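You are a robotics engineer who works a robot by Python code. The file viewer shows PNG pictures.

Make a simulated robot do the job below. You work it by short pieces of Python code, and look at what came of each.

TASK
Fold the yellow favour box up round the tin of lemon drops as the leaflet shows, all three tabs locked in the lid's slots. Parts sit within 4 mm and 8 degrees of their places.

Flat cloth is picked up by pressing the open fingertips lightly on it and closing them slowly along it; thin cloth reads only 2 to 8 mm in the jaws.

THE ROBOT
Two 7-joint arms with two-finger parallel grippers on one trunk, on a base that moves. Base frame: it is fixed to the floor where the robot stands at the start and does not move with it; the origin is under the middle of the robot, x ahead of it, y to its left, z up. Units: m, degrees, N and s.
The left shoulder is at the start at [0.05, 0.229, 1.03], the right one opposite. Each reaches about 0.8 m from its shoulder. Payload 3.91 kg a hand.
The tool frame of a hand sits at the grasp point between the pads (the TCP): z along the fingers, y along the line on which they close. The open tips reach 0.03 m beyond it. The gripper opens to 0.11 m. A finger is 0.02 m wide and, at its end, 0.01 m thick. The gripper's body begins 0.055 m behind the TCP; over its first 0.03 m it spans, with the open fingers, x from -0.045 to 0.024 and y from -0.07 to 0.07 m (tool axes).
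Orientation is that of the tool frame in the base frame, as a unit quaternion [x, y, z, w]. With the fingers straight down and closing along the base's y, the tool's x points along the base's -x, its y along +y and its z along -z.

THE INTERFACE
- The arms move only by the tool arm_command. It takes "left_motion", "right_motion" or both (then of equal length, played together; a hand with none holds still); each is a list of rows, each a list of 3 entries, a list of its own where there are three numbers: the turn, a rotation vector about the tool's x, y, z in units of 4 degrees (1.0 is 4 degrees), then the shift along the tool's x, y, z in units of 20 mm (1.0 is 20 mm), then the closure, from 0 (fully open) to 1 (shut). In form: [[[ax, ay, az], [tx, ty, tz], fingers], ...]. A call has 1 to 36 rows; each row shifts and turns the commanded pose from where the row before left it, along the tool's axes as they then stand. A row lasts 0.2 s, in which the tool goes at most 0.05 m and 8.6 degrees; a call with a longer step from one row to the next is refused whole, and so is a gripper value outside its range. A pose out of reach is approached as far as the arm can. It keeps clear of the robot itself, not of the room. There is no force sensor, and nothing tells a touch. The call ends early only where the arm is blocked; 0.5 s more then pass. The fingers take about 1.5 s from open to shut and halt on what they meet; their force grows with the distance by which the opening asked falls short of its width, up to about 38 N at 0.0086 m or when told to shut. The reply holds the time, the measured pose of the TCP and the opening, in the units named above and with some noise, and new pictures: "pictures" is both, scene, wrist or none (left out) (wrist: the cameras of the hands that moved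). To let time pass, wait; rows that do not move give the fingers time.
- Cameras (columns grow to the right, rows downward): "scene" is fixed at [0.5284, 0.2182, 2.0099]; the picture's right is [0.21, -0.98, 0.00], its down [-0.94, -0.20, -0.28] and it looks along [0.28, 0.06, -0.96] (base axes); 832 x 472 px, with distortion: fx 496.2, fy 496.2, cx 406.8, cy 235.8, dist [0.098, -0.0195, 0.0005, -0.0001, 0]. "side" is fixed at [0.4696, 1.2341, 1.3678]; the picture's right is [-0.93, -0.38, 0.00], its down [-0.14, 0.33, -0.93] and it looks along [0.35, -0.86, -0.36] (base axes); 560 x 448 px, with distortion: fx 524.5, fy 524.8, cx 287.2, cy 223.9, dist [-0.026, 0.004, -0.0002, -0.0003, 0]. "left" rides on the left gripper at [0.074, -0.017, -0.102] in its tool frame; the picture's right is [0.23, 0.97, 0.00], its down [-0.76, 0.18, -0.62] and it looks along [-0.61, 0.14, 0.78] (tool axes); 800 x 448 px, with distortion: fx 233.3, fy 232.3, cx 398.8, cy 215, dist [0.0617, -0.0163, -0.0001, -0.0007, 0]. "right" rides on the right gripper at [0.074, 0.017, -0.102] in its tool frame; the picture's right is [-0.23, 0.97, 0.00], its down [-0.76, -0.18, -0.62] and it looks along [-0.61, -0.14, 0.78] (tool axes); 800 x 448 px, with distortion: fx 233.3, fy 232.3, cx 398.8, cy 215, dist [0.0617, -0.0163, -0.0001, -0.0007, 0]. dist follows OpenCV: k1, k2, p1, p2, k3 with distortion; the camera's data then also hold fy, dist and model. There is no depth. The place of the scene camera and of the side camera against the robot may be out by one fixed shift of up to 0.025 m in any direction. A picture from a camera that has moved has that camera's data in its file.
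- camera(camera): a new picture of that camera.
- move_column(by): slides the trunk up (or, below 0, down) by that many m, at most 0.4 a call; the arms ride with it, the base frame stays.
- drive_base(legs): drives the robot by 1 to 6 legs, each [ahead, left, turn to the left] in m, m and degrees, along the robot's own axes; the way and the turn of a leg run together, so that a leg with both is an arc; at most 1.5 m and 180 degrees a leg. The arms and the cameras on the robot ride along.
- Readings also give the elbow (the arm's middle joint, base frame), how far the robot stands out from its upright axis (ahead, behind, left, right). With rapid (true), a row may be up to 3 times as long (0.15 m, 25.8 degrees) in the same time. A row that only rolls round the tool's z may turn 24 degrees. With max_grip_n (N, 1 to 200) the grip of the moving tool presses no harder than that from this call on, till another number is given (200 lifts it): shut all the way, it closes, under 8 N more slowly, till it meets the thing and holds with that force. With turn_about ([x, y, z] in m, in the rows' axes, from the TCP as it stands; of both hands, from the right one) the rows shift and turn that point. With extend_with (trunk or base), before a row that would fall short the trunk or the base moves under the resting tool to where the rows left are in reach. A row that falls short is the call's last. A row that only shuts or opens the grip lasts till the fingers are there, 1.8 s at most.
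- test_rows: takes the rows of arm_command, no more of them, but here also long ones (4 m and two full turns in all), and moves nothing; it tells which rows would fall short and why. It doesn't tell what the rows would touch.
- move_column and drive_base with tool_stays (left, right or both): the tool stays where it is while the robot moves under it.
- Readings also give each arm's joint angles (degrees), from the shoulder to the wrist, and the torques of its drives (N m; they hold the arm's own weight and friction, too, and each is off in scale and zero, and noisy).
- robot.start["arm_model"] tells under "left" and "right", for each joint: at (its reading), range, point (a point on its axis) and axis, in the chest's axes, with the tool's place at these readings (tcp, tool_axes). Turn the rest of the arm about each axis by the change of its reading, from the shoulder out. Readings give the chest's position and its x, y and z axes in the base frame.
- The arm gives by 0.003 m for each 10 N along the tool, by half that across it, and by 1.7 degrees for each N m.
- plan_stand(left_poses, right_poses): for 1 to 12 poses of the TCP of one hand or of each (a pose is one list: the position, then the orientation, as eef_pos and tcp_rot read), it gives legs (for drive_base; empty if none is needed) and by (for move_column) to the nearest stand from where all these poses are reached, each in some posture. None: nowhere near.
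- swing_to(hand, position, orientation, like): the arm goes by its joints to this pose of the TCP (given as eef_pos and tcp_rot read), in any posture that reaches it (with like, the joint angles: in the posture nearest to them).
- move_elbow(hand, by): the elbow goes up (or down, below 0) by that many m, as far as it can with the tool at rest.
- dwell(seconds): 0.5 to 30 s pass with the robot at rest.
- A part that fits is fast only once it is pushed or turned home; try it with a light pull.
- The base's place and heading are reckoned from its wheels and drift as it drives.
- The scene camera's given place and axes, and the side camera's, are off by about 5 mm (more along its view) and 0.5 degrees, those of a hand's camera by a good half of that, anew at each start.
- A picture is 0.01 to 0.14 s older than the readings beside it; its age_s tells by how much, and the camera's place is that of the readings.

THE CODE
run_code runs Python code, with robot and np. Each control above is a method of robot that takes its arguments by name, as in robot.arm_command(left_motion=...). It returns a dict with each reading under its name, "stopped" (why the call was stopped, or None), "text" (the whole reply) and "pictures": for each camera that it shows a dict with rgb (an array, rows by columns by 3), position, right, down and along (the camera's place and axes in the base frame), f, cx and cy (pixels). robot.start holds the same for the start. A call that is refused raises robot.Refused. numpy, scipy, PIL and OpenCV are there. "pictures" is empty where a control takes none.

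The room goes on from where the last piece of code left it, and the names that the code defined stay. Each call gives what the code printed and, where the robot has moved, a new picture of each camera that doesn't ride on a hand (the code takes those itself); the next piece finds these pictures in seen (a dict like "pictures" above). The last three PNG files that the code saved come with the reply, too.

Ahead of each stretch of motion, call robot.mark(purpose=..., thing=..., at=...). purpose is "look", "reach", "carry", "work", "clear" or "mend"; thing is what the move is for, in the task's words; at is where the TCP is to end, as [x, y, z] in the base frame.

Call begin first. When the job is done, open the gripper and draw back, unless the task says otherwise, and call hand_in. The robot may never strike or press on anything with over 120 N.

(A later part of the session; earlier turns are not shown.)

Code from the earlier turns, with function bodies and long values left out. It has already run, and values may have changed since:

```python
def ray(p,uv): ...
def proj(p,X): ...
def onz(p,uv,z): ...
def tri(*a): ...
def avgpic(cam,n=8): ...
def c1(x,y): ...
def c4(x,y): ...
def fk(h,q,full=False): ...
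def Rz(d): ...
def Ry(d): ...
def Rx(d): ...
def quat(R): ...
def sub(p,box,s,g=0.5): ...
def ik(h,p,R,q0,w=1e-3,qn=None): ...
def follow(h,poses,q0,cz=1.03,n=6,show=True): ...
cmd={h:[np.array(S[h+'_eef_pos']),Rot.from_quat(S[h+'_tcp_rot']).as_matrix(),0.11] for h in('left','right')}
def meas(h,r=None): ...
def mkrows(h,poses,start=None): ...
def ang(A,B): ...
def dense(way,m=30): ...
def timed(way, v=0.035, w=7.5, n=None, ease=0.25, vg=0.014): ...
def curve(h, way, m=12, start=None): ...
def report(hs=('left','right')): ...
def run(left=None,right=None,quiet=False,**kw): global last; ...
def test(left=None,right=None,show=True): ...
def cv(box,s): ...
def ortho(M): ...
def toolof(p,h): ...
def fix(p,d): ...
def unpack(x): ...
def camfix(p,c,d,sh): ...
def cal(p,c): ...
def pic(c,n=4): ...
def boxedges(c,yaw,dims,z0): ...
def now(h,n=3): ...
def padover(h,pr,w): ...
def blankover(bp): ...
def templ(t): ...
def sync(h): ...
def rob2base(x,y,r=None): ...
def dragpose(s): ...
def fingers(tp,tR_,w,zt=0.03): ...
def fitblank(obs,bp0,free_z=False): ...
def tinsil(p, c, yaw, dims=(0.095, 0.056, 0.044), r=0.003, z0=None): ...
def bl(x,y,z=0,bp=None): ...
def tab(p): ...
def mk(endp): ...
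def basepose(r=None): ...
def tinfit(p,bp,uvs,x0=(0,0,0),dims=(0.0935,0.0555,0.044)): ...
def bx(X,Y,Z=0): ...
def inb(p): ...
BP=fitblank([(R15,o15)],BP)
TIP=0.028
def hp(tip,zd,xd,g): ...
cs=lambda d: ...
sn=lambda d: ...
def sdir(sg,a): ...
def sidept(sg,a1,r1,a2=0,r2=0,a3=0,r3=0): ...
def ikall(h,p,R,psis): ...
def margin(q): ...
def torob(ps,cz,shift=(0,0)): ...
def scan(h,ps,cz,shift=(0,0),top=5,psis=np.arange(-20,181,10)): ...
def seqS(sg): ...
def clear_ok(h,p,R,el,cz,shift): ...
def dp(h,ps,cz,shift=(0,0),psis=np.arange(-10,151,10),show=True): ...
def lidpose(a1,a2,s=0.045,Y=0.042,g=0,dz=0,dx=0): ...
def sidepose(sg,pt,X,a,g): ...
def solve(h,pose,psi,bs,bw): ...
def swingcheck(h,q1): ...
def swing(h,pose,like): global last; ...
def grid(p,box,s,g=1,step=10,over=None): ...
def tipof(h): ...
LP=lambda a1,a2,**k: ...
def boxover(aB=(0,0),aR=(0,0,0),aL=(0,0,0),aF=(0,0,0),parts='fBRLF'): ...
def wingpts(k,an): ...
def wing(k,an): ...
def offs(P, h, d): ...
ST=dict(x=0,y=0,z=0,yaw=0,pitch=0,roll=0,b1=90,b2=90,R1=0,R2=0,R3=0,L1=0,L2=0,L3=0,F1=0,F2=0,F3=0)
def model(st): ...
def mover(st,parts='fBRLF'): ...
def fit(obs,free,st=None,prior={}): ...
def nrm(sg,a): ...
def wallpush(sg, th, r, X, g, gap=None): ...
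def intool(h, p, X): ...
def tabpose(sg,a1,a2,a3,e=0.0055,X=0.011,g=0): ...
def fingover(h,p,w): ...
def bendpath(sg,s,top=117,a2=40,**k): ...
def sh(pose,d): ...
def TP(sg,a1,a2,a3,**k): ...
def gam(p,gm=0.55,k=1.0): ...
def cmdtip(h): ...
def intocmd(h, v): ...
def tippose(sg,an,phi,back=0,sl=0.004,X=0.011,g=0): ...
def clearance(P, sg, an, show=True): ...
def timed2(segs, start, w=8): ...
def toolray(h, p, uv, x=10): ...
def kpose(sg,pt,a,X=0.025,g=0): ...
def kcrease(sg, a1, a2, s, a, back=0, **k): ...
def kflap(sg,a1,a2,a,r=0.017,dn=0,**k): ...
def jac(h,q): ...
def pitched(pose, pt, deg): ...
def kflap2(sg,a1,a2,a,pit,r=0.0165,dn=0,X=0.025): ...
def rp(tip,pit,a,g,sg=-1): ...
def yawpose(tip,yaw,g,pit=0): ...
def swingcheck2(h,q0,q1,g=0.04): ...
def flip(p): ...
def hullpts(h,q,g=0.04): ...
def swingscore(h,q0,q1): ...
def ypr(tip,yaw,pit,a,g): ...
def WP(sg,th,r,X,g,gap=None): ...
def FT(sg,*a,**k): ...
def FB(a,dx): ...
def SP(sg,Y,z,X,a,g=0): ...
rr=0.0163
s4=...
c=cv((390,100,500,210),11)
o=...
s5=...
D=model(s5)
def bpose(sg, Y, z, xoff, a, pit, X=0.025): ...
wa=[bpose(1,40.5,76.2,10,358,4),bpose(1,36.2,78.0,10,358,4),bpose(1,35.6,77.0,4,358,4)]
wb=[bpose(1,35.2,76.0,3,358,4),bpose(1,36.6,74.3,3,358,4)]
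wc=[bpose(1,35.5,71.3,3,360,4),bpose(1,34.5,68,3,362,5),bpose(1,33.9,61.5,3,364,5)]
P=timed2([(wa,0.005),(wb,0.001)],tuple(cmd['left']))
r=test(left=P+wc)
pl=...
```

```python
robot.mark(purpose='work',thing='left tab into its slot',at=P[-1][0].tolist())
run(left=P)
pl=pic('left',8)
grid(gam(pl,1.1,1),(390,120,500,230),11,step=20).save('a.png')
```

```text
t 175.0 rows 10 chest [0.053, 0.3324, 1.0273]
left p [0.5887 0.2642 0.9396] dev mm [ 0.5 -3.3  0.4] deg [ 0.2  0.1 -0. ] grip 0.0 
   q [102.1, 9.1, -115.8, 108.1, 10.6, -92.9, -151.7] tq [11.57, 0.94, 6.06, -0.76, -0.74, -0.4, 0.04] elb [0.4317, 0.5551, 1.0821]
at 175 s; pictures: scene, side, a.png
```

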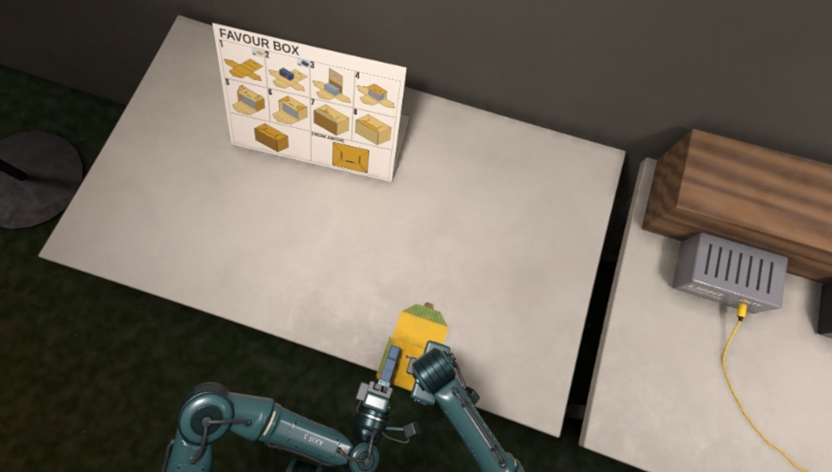

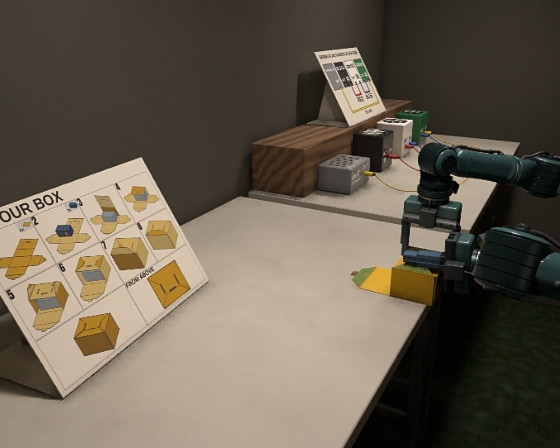

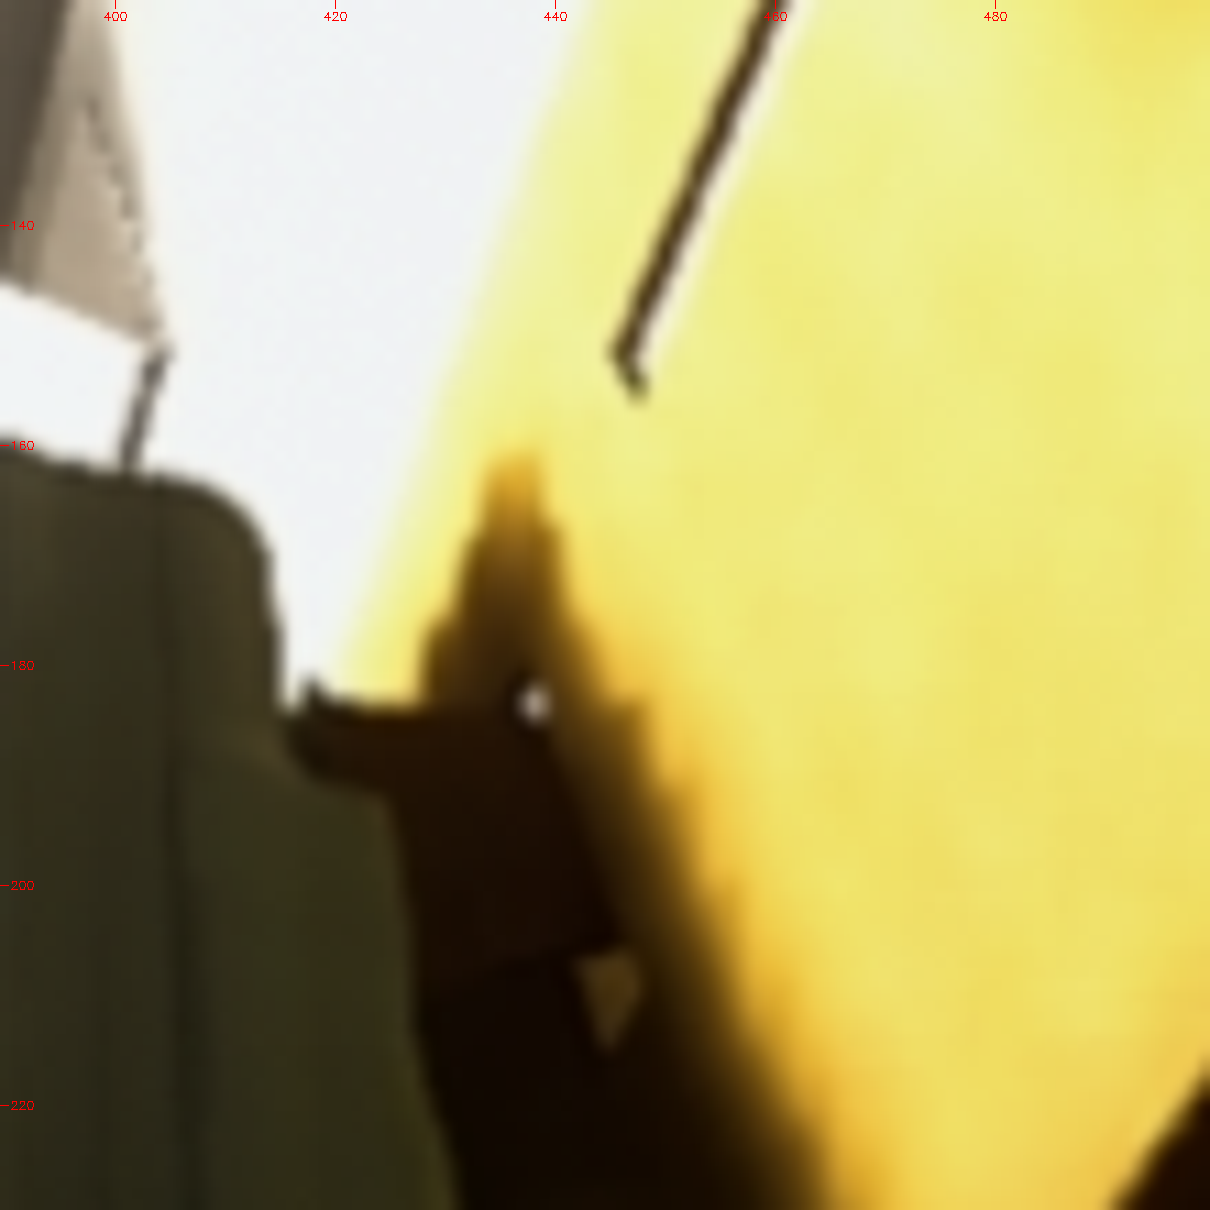

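```python
def pic2(cn,n=16):
    p=pic(cn,1);acc=np.mean([np.asarray(robot.camera(camera=cn)['pictures'][cn]['rgb'],float) for i in range(n)],0);p=dict(p);p['rgb']=acc;return p
pl2=pic2('left',12)
grid(gam(pl2,0.4,1.7),(405,165,475,235),17,step=10).save('a.png')
```

```text
at 175 s; pictures: a.png
```

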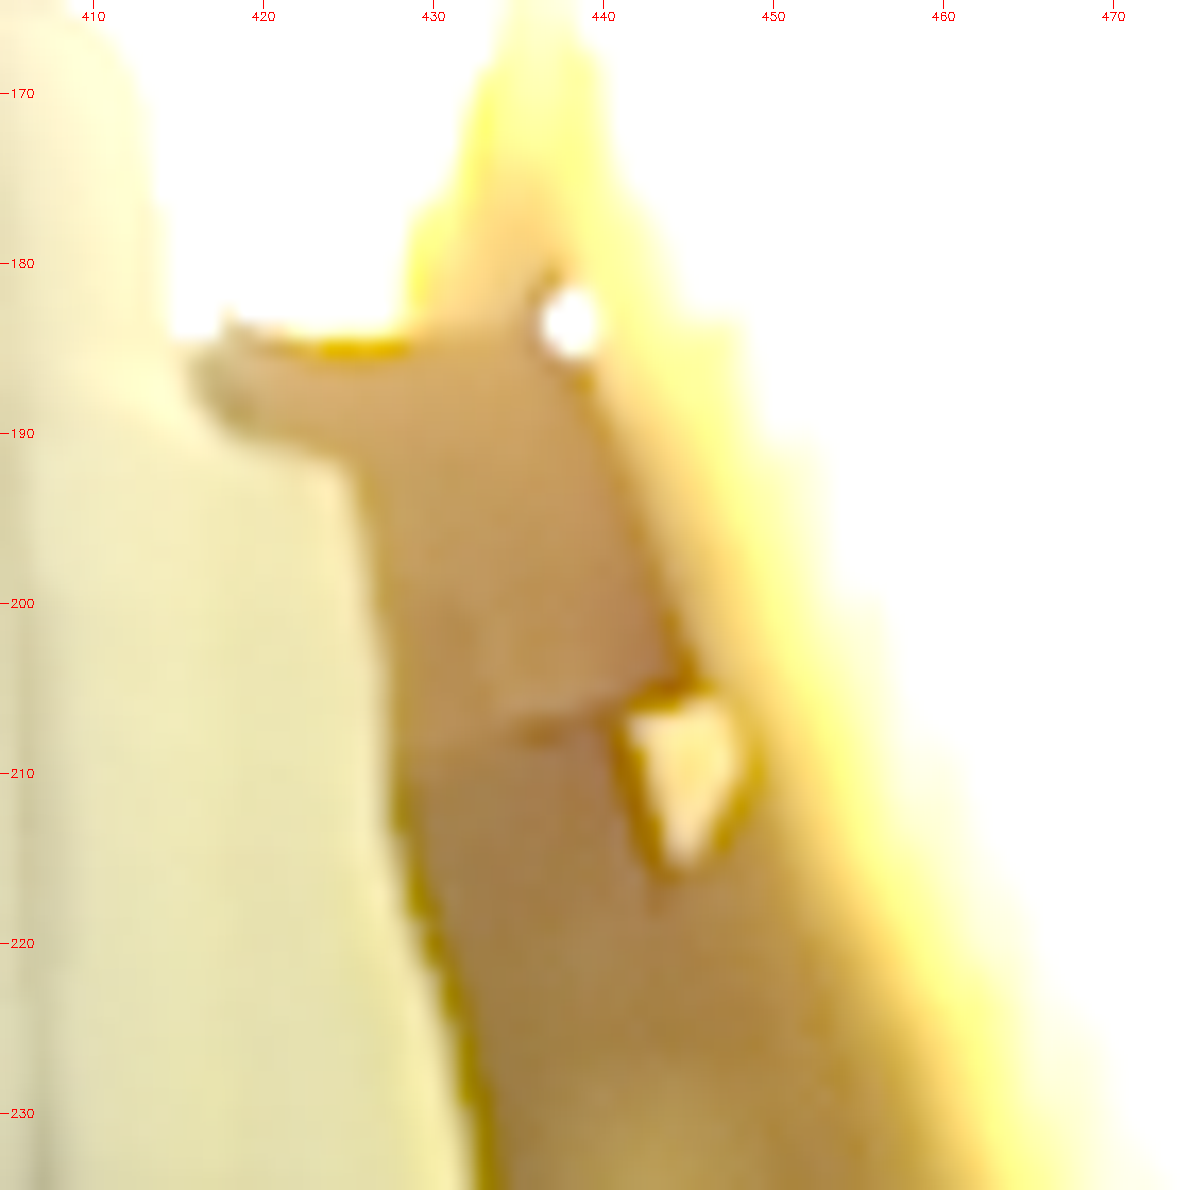

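```python
c=cv((405,165,475,235),17);c2=cv((390,120,500,230),11)
o={'Si1l':c(553,258),'Si0l':c(765,765),'So0l':c(675,905),'Sf0l':c2(640,405),'Sf1l':c2(608,355),'Lt+':c(545,335),'Lt-':c(685,675),'Lf+':c(228,312)}
s6=fit([(pl2,o)],['x','y','z','L1','L2','L3','yaw','b1','b2'],dict(s5,L1=90,L2=67,roll=0),prior={'x':(-1,2),'y':(-1.5,3),'z':(-1,1),'yaw':(-0.5,0.7),'L3':(89,1),'b2':(91.5,0.7),'b1':(89,0.5)})
D=model(s6)
for kk in ['Lf+','Lf-','Sml']: print(kk,intool('left',pl2,D[kk]).round(1),intocmd('left',intool('left',pl2,D[kk])).round(1))
for a2 in (s6['L2'],72,80,90):
    D2=model(dict(s6,L2=a2));print(round(a2),'tip - slot centre',((inb((D2['Lt+']+D2['Lt-'])/2)-inb(D2['Sml']))*1000).round(1))
grid(gam(pl2,0.4,1.7),(405,165,475,235),14,step=10,over=mover(s6,'LB')).save('a.png')
```

```text
rms 0.52 x=0.7±0.9 y=0.6±0.5 z=-0.9±0.6 L1=90.2±0.4 L2=70.4±1.1 L3=88.7±1.0 yaw=-0.4±0.5 b1=88.8±0.4 b2=91.0±0.5
Lf+ [ 2.6 12.8 19. ] [16.  37.  73.3]
Lf- [ 2.3 14.8 -9.9] [-13.   37.2  73.2]
Sml [ 5.  24.6  3.7] [-0.1 34.2 62.6]
70 tip - slot centre [ 1.6 -1.2 -0.1]
72 tip - slot centre [ 1.6 -1.1 -1. ]
80 tip - slot centre [ 1.6 -0.5 -5.1]
90 tip - slot centre [  1.6   1.1 -10.1]
at 175 s; pictures: a.png
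```

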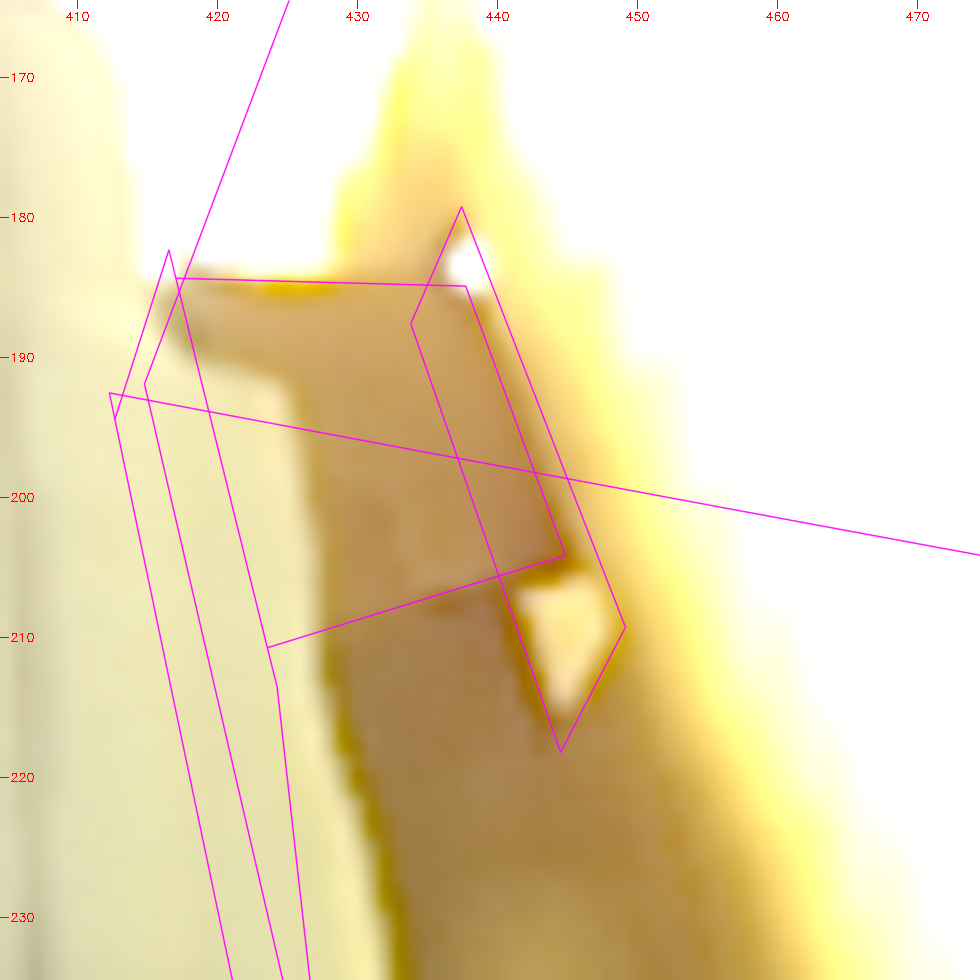

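```python
wc=[bpose(1,35.3,71.3,3,359,4),bpose(1,34.4,68,3,360,5),bpose(1,33.9,62,3,361,5)]
P=timed2([(wc,0.0022)],tuple(cmd['left']))
robot.mark(purpose='work',thing='left tab into its slot',at=P[-1][0].tolist())
run(left=P)
pp=pic2('left',4)
P=timed2([([bpose(1,36,72,3,360,5),bpose(1,54,82,3,350,4,X=0.018)],0.006)],tuple(cmd['left']))
robot.mark(purpose='clear',thing='left flap of the favour box',at=P[-1][0].tolist())
run(left=P)
pl=pic('left',8)
grid(gam(pp,0.5,1.5),(390,140,490,240),8,step=20).save('a.png')
grid(gam(pl,1.0,1),(380,90,560,270),7,step=20).save('b.png')
```

```text
t 176.8 rows 8 chest [0.0526, 0.3323, 1.0275]
left p [0.5875 0.264  0.9304] dev mm [-0.5 -0.1  3.4] deg [-0.1 -0.6 -0. ] grip 0.0 
   q [101.7, 8.1, -116.9, 107.3, 10.9, -92.9, -153.2] tq [8.01, 1.52, 3.04, 0.17, 1.01, 0.35, 0.03] elb [0.4364, 0.5478, 1.0802]
t 178.7 rows 8 chest [0.053, 0.3324, 1.0273]
left p [0.5817 0.2865 0.9458] dev mm [-1.4 -0.8 -0.5] deg [-0.2  0.3 -0.3] grip 0.0 
   q [101.3, 13.9, -114.0, 113.0, 8.6, -93.9, -145.6] tq [11.45, 1.25, 6.38, -0.6, -0.93, -0.42, 0.09] elb [0.4346, 0.5779, 1.0767]
at 179 s; pictures: scene, side, a.png, b.png
```

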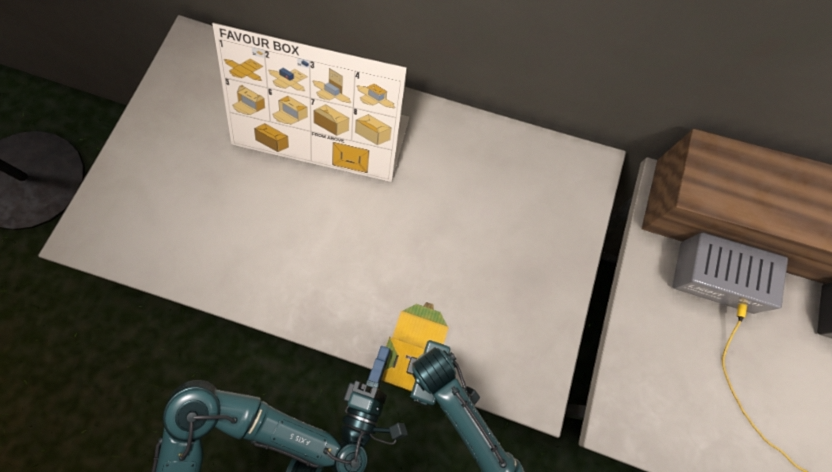

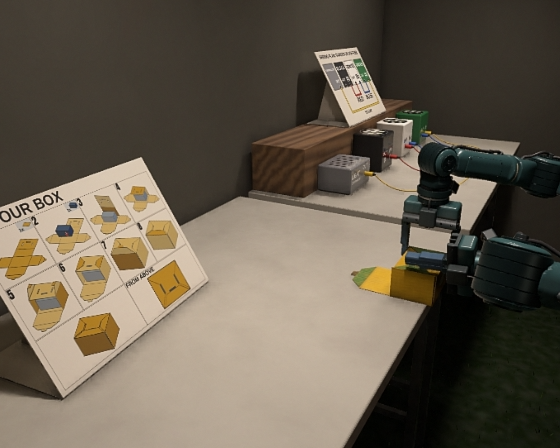

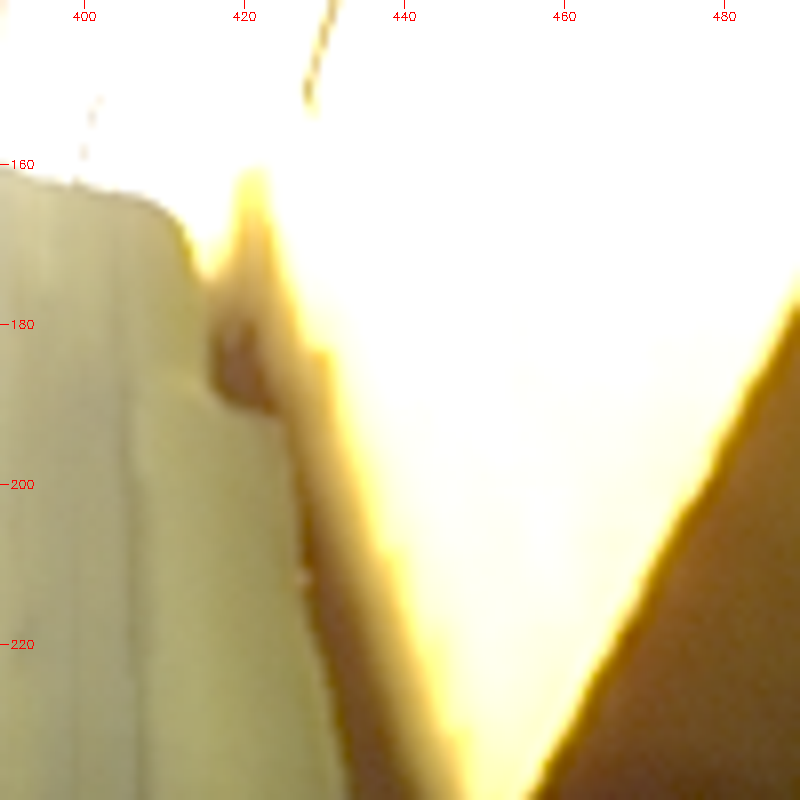

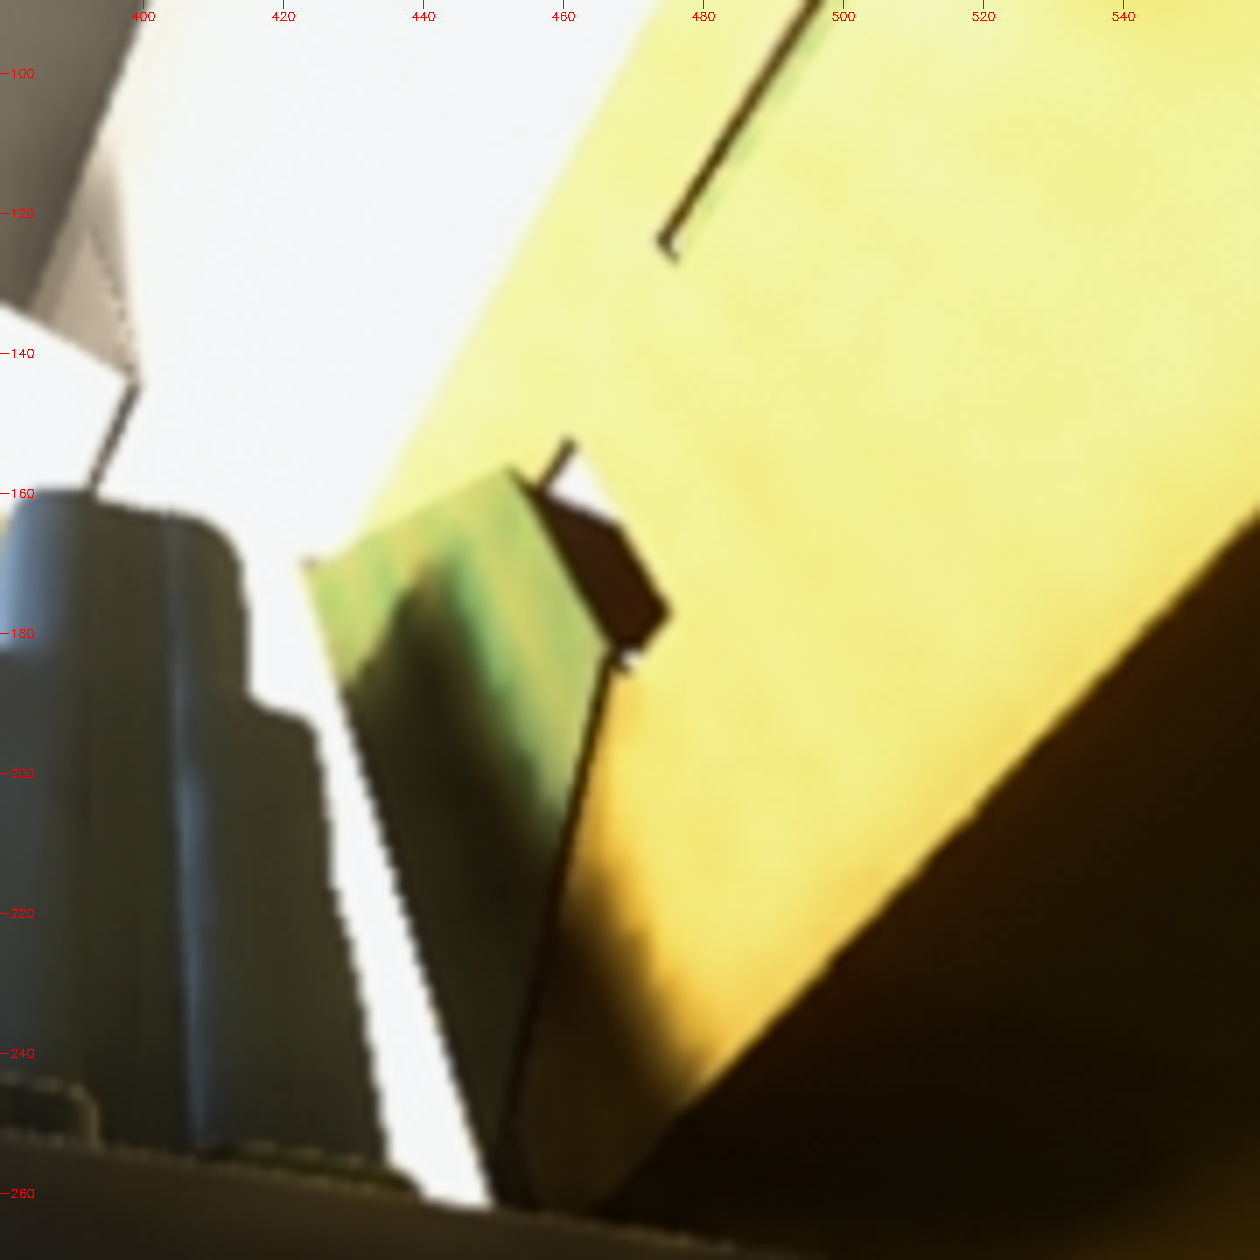

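```python
c=cv((380,90,560,270),7)
o={'Si1l':c(572,434),'Si0l':c(673,615),'So0l':c(622,680),'Sf0l':c(677,266),'Sf1l':c(657,240),'Lf+':c(507,466),'Lf-':c(607,655),'Lw+':c(299,560)}
s7=fit([(pl,o)],['x','y','z','L1','L2','yaw','b1','b2'],dict(s5,L1=90,L2=90,roll=0),prior={'x':(-1,2),'y':(-1.5,3),'z':(-1,1),'yaw':(-0.5,0.7),'b2':(91.5,1),'b1':(89,0.7)})
pR,RR,gR=cmd['right'];c0=bx(0,-0.0003,0);dc=bx(0.0155,0.010,0)-bx(0,0,0)
def turnR(s): return (c0+dc*s+Rz(90*s)@(pR-c0),Rz(90*s)@RR,0.0)
n=24;u=np.arange(1,n+1)/n;sm=u-np.sin(2*np.pi*u)/(2*np.pi)*0.8
PR=[turnR(0)]*3+[turnR(s) for s in sm]
def NP(X,Y,z,a,g): return sidepose(1,np.array([0,Y,z])/1000,X/1000,a,g)
PL=timed(curve('left',[NP(-22,86,96,320,0.004),NP(-58,108,68,262,0.02),NP(-60,110,28,208,0.036),NP(-57,109,11,180,0.04)]),v=0.02,w=8.3,n=27)
print(len(PR),len(PL),np.diff(np.r_[0,sm]).max()*90);r=test(left=PL,right=PR)
```

```text
rms 0.32 x=-0.0±1.0 y=0.1±0.3 z=0.4±0.6 L1=89.7±0.3 L2=91.0±1.2 yaw=-0.9±0.4 b1=89.0±0.6 b2=91.8±0.5
27 27 6.715847788396112
every row is in reach
at 179 s; pictures: scene, side
```

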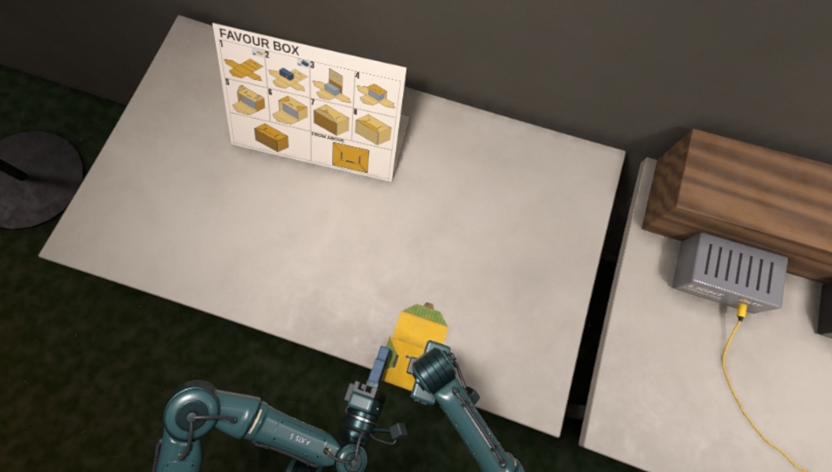

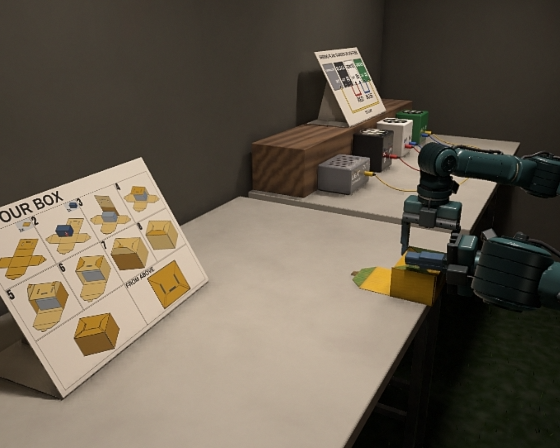

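```python
robot.mark(purpose='carry',thing='favour box, a quarter turn on the table',at=PR[-1][0].tolist())
run(left=PL,right=PR,max_grip_n=10)
BPold=BP.copy();BP[:3]=bx(0.0155,0.010,0)
pl=pic('left',6);ps=pic('scene',8);pr=pic('right',6)
st=dict(ST,x=0,y=0,z=-1,yaw=89.5,b1=89,b2=91.5,R1=90,R2=91,R3=92,L1=90,L2=91,L3=90)
grid(ps,(320,300,460,410),9,step=10,over=mover(st,'FB')).save('a.png')
grid(gam(pl,0.7,1.1),(250,40,550,300),4,step=20).save('b.png')
grid(gam(pr,1,1),(230,60,560,300),4,step=20).save('c.png')
```

```text
t 184.7 rows 27 chest [0.0537, 0.3325, 1.0303]
left p [0.5113 0.3443 0.8633] dev mm [-1.5 -0.3  0.3] deg [ 0.3 -0.   0.2] grip 0.0395 
   q [47.3, 28.4, -85.3, 124.2, -40.5, -92.0, -7.1] tq [8.73, 0.39, 5.03, 3.53, -0.98, 0.12, -0.03] elb [0.345, 0.664, 0.8378]
right p [0.6442 0.231  0.9337] dev mm [-0.7  0.6  0.7] deg [-0.  -0.2 -0.3] grip 0.0885 
   q [96.7, 0.7, -81.3, 40.0, 87.5, -100.5, -140.3] tq [17.81, 0.88, 4.06, 1.53, 0.13, -0.15, -0.01] elb [0.3861, 0.0837, 1.0675]
at 185 s; pictures: scene, side, a.png, b.png, c.png
```

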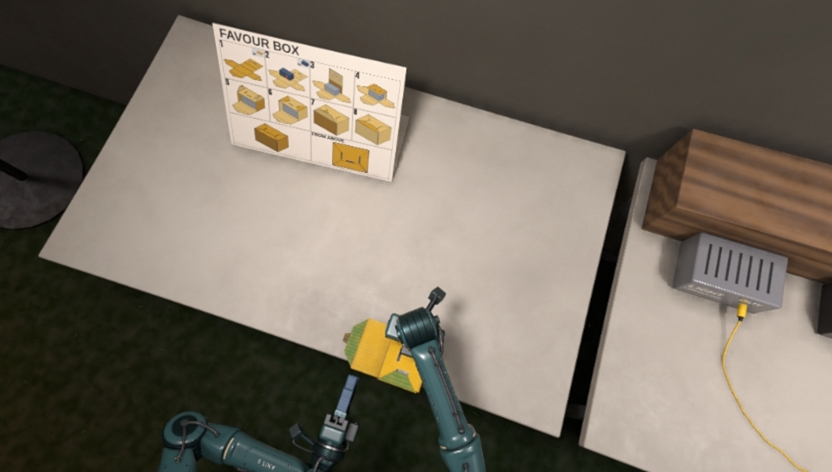

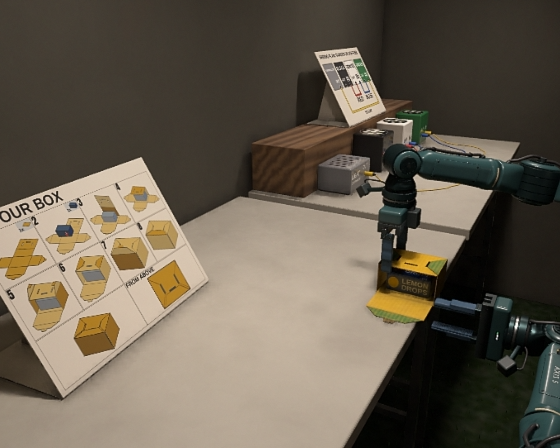

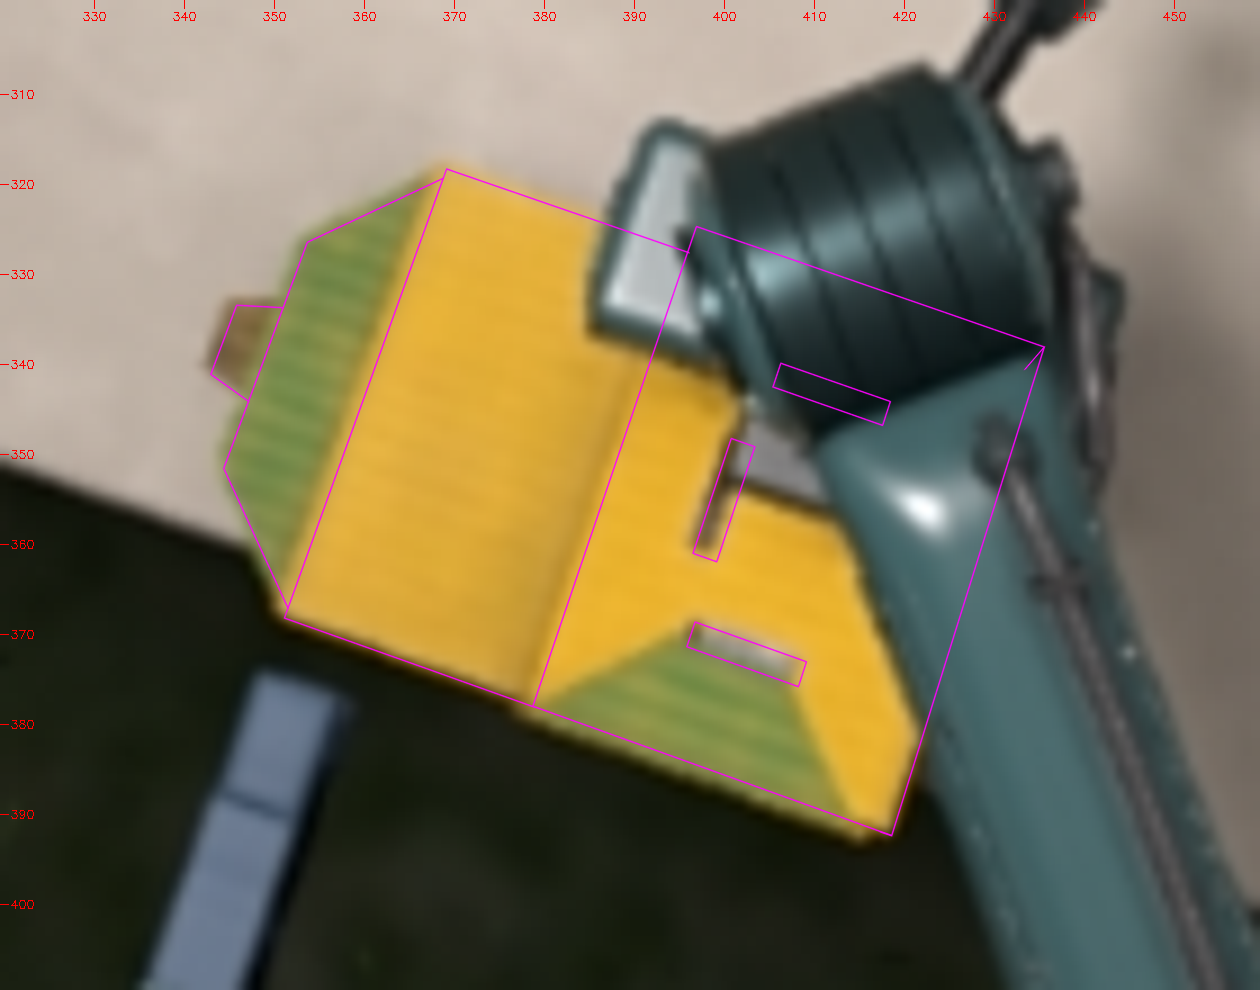

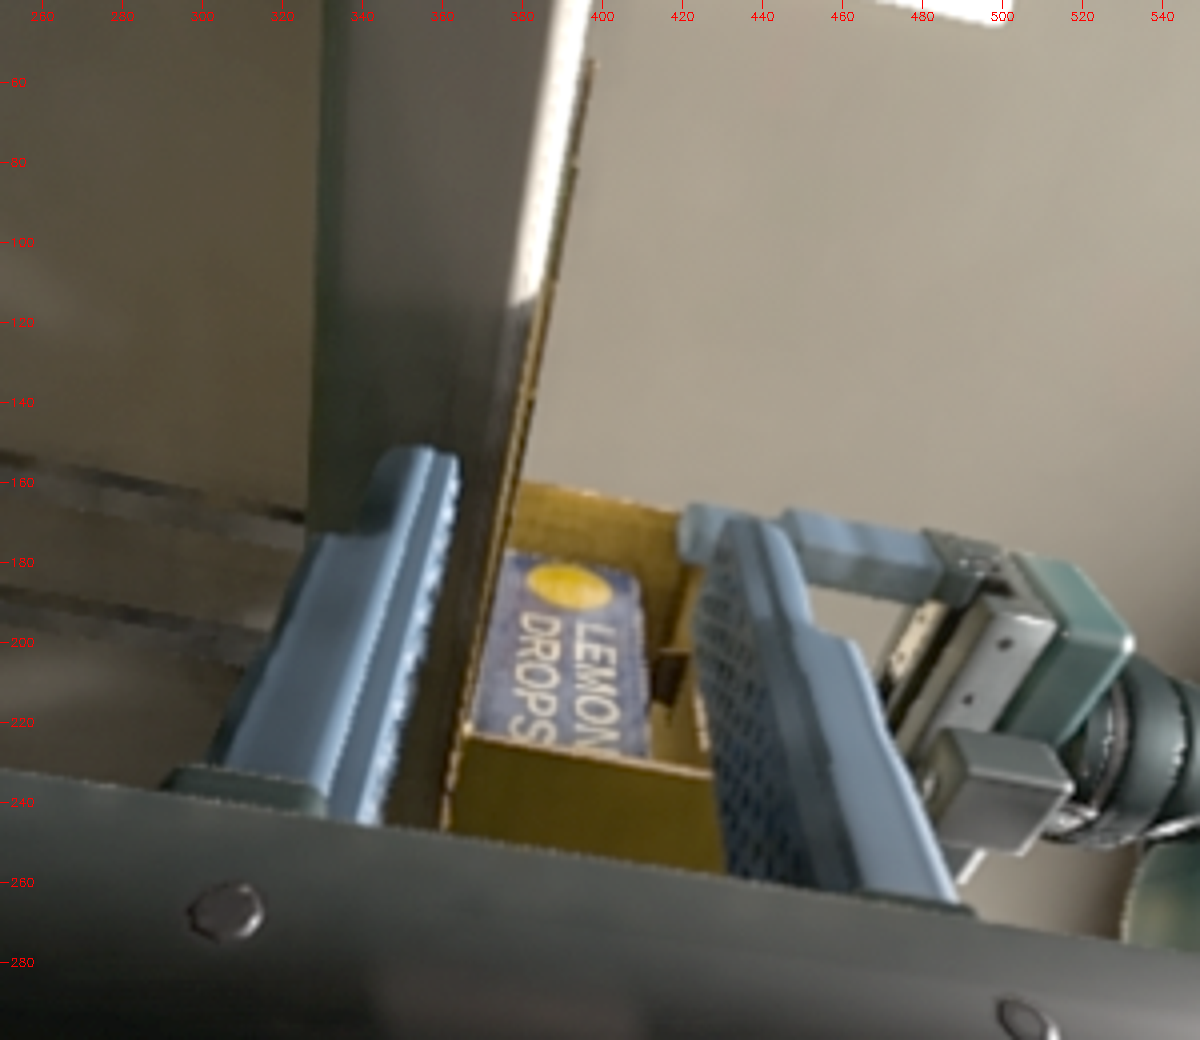

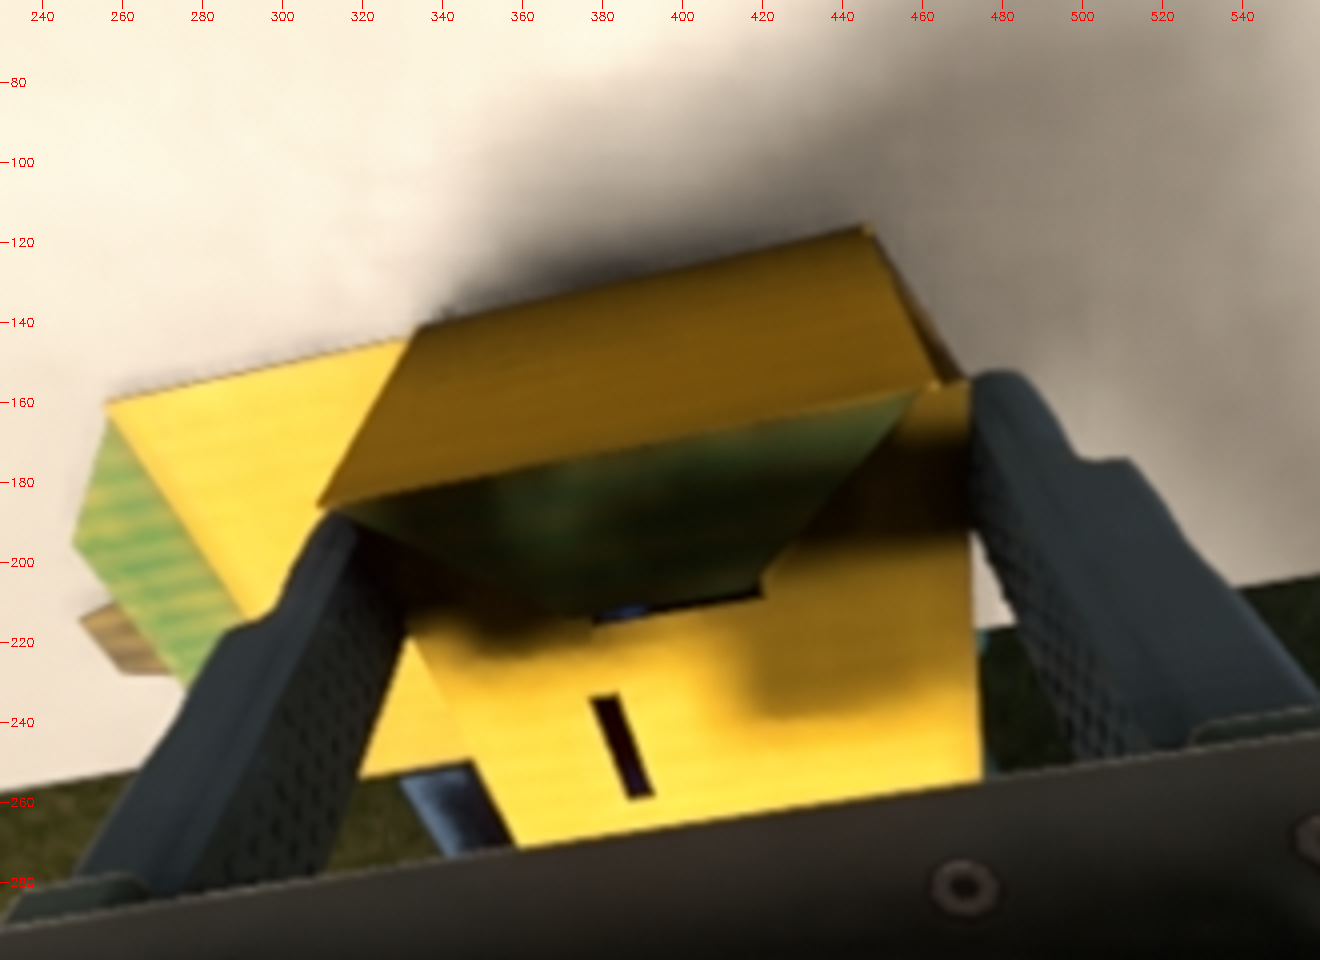

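```python
pd=pic2('side',24);pl=pic2('left',10)
def tinlines(st,dx=0,dy=0,dyaw=0,dims=(0.0555,0.0935,0.044)):
    R=Rz(st['yaw'])@Ry(st['pitch'])@Rx(st['roll']);o=np.array([st['x'],st['y'],st['z']])/1000
    f=lambda sx,sy,sz:bx(*(o+R@(np.array([dx,dy,0])/1000+Rz(dyaw)@[sx*dims[0]/2,sy*dims[1]/2,sz*dims[2]])))
    return [[f(1,1,0),f(1,-1,0),f(1,-1,1),f(1,1,1),f(1,1,0)],[f(1,1,1),f(-1,1,1),f(-1,-1,1),f(1,-1,1)]]
grid(gam(pd,0.7,1.2),(360,240,460,330),12,step=10).save('a.png')
grid(gam(pl,0.7,1.2),(350,140,450,260),10,step=10).save('b.png')
```

```text
at 185 s; pictures: a.png, b.png
```

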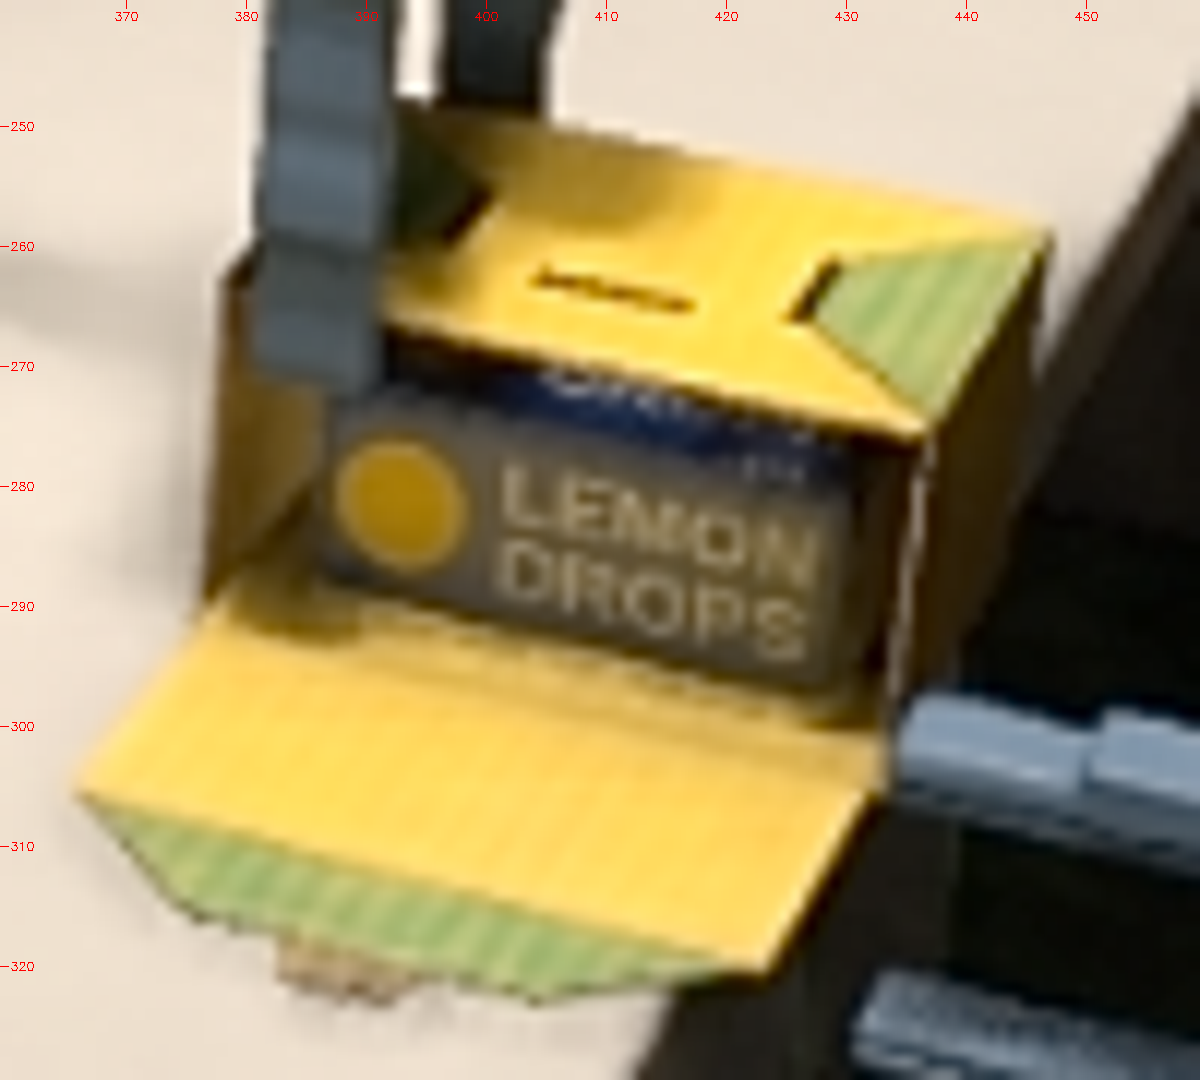

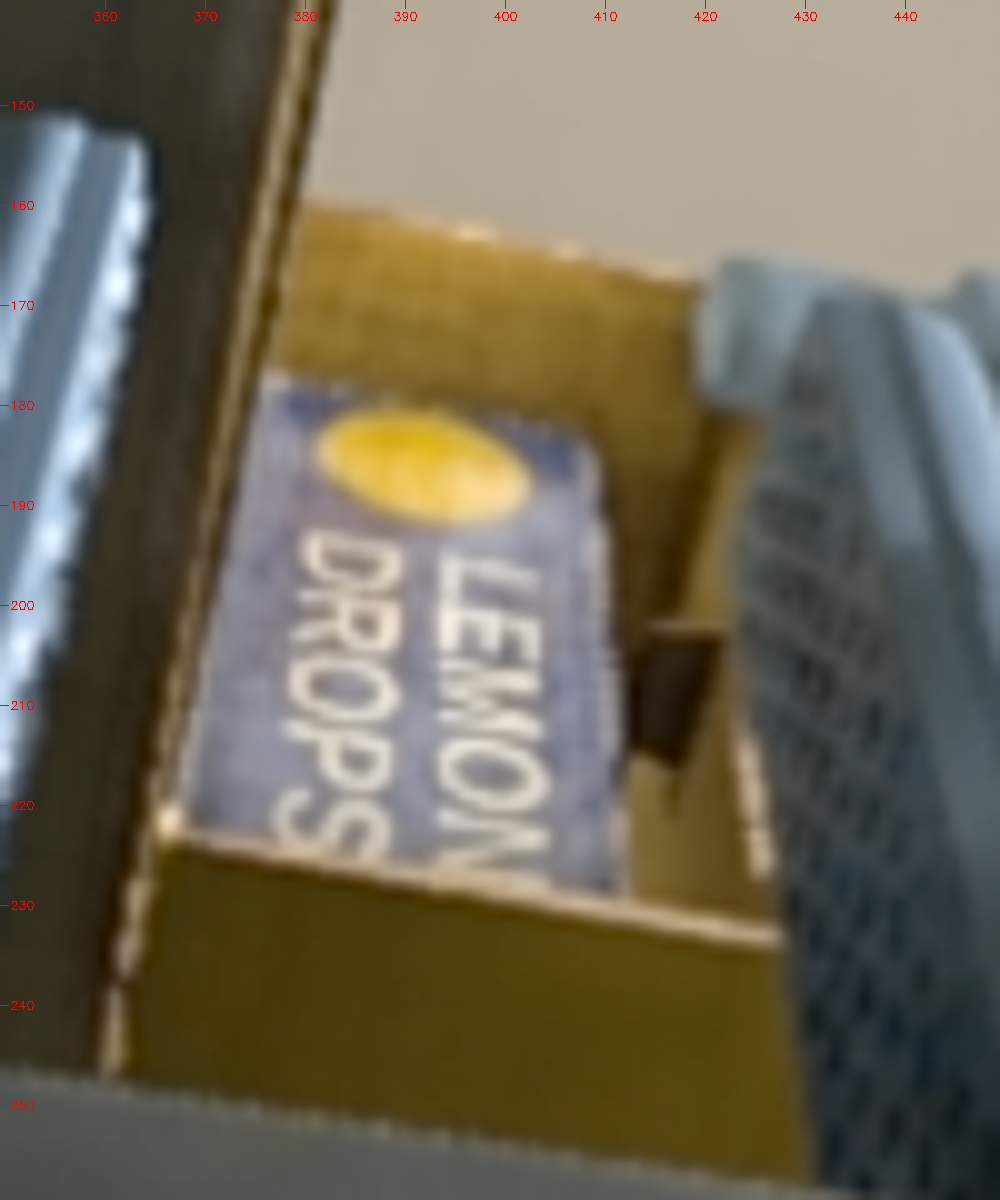

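```python
pd=pic('side',8);pl=pic('left',8);ps=pic('scene',8);pr=pic('right',8)
grid(pd,(360,240,460,330),12,over=mover(st,'BF')+tinlines(st)).save('a.png')
grid(pl,(0,0,800,448),1.6,step=50,over=mover(st,'BF')+tinlines(st)).save('b.png')
grid(pr,(0,0,800,448),1.6,step=50,over=mover(st,'BF')).save('c.png')
```

```text
at 185 s; pictures: a.png, b.png, c.png
```

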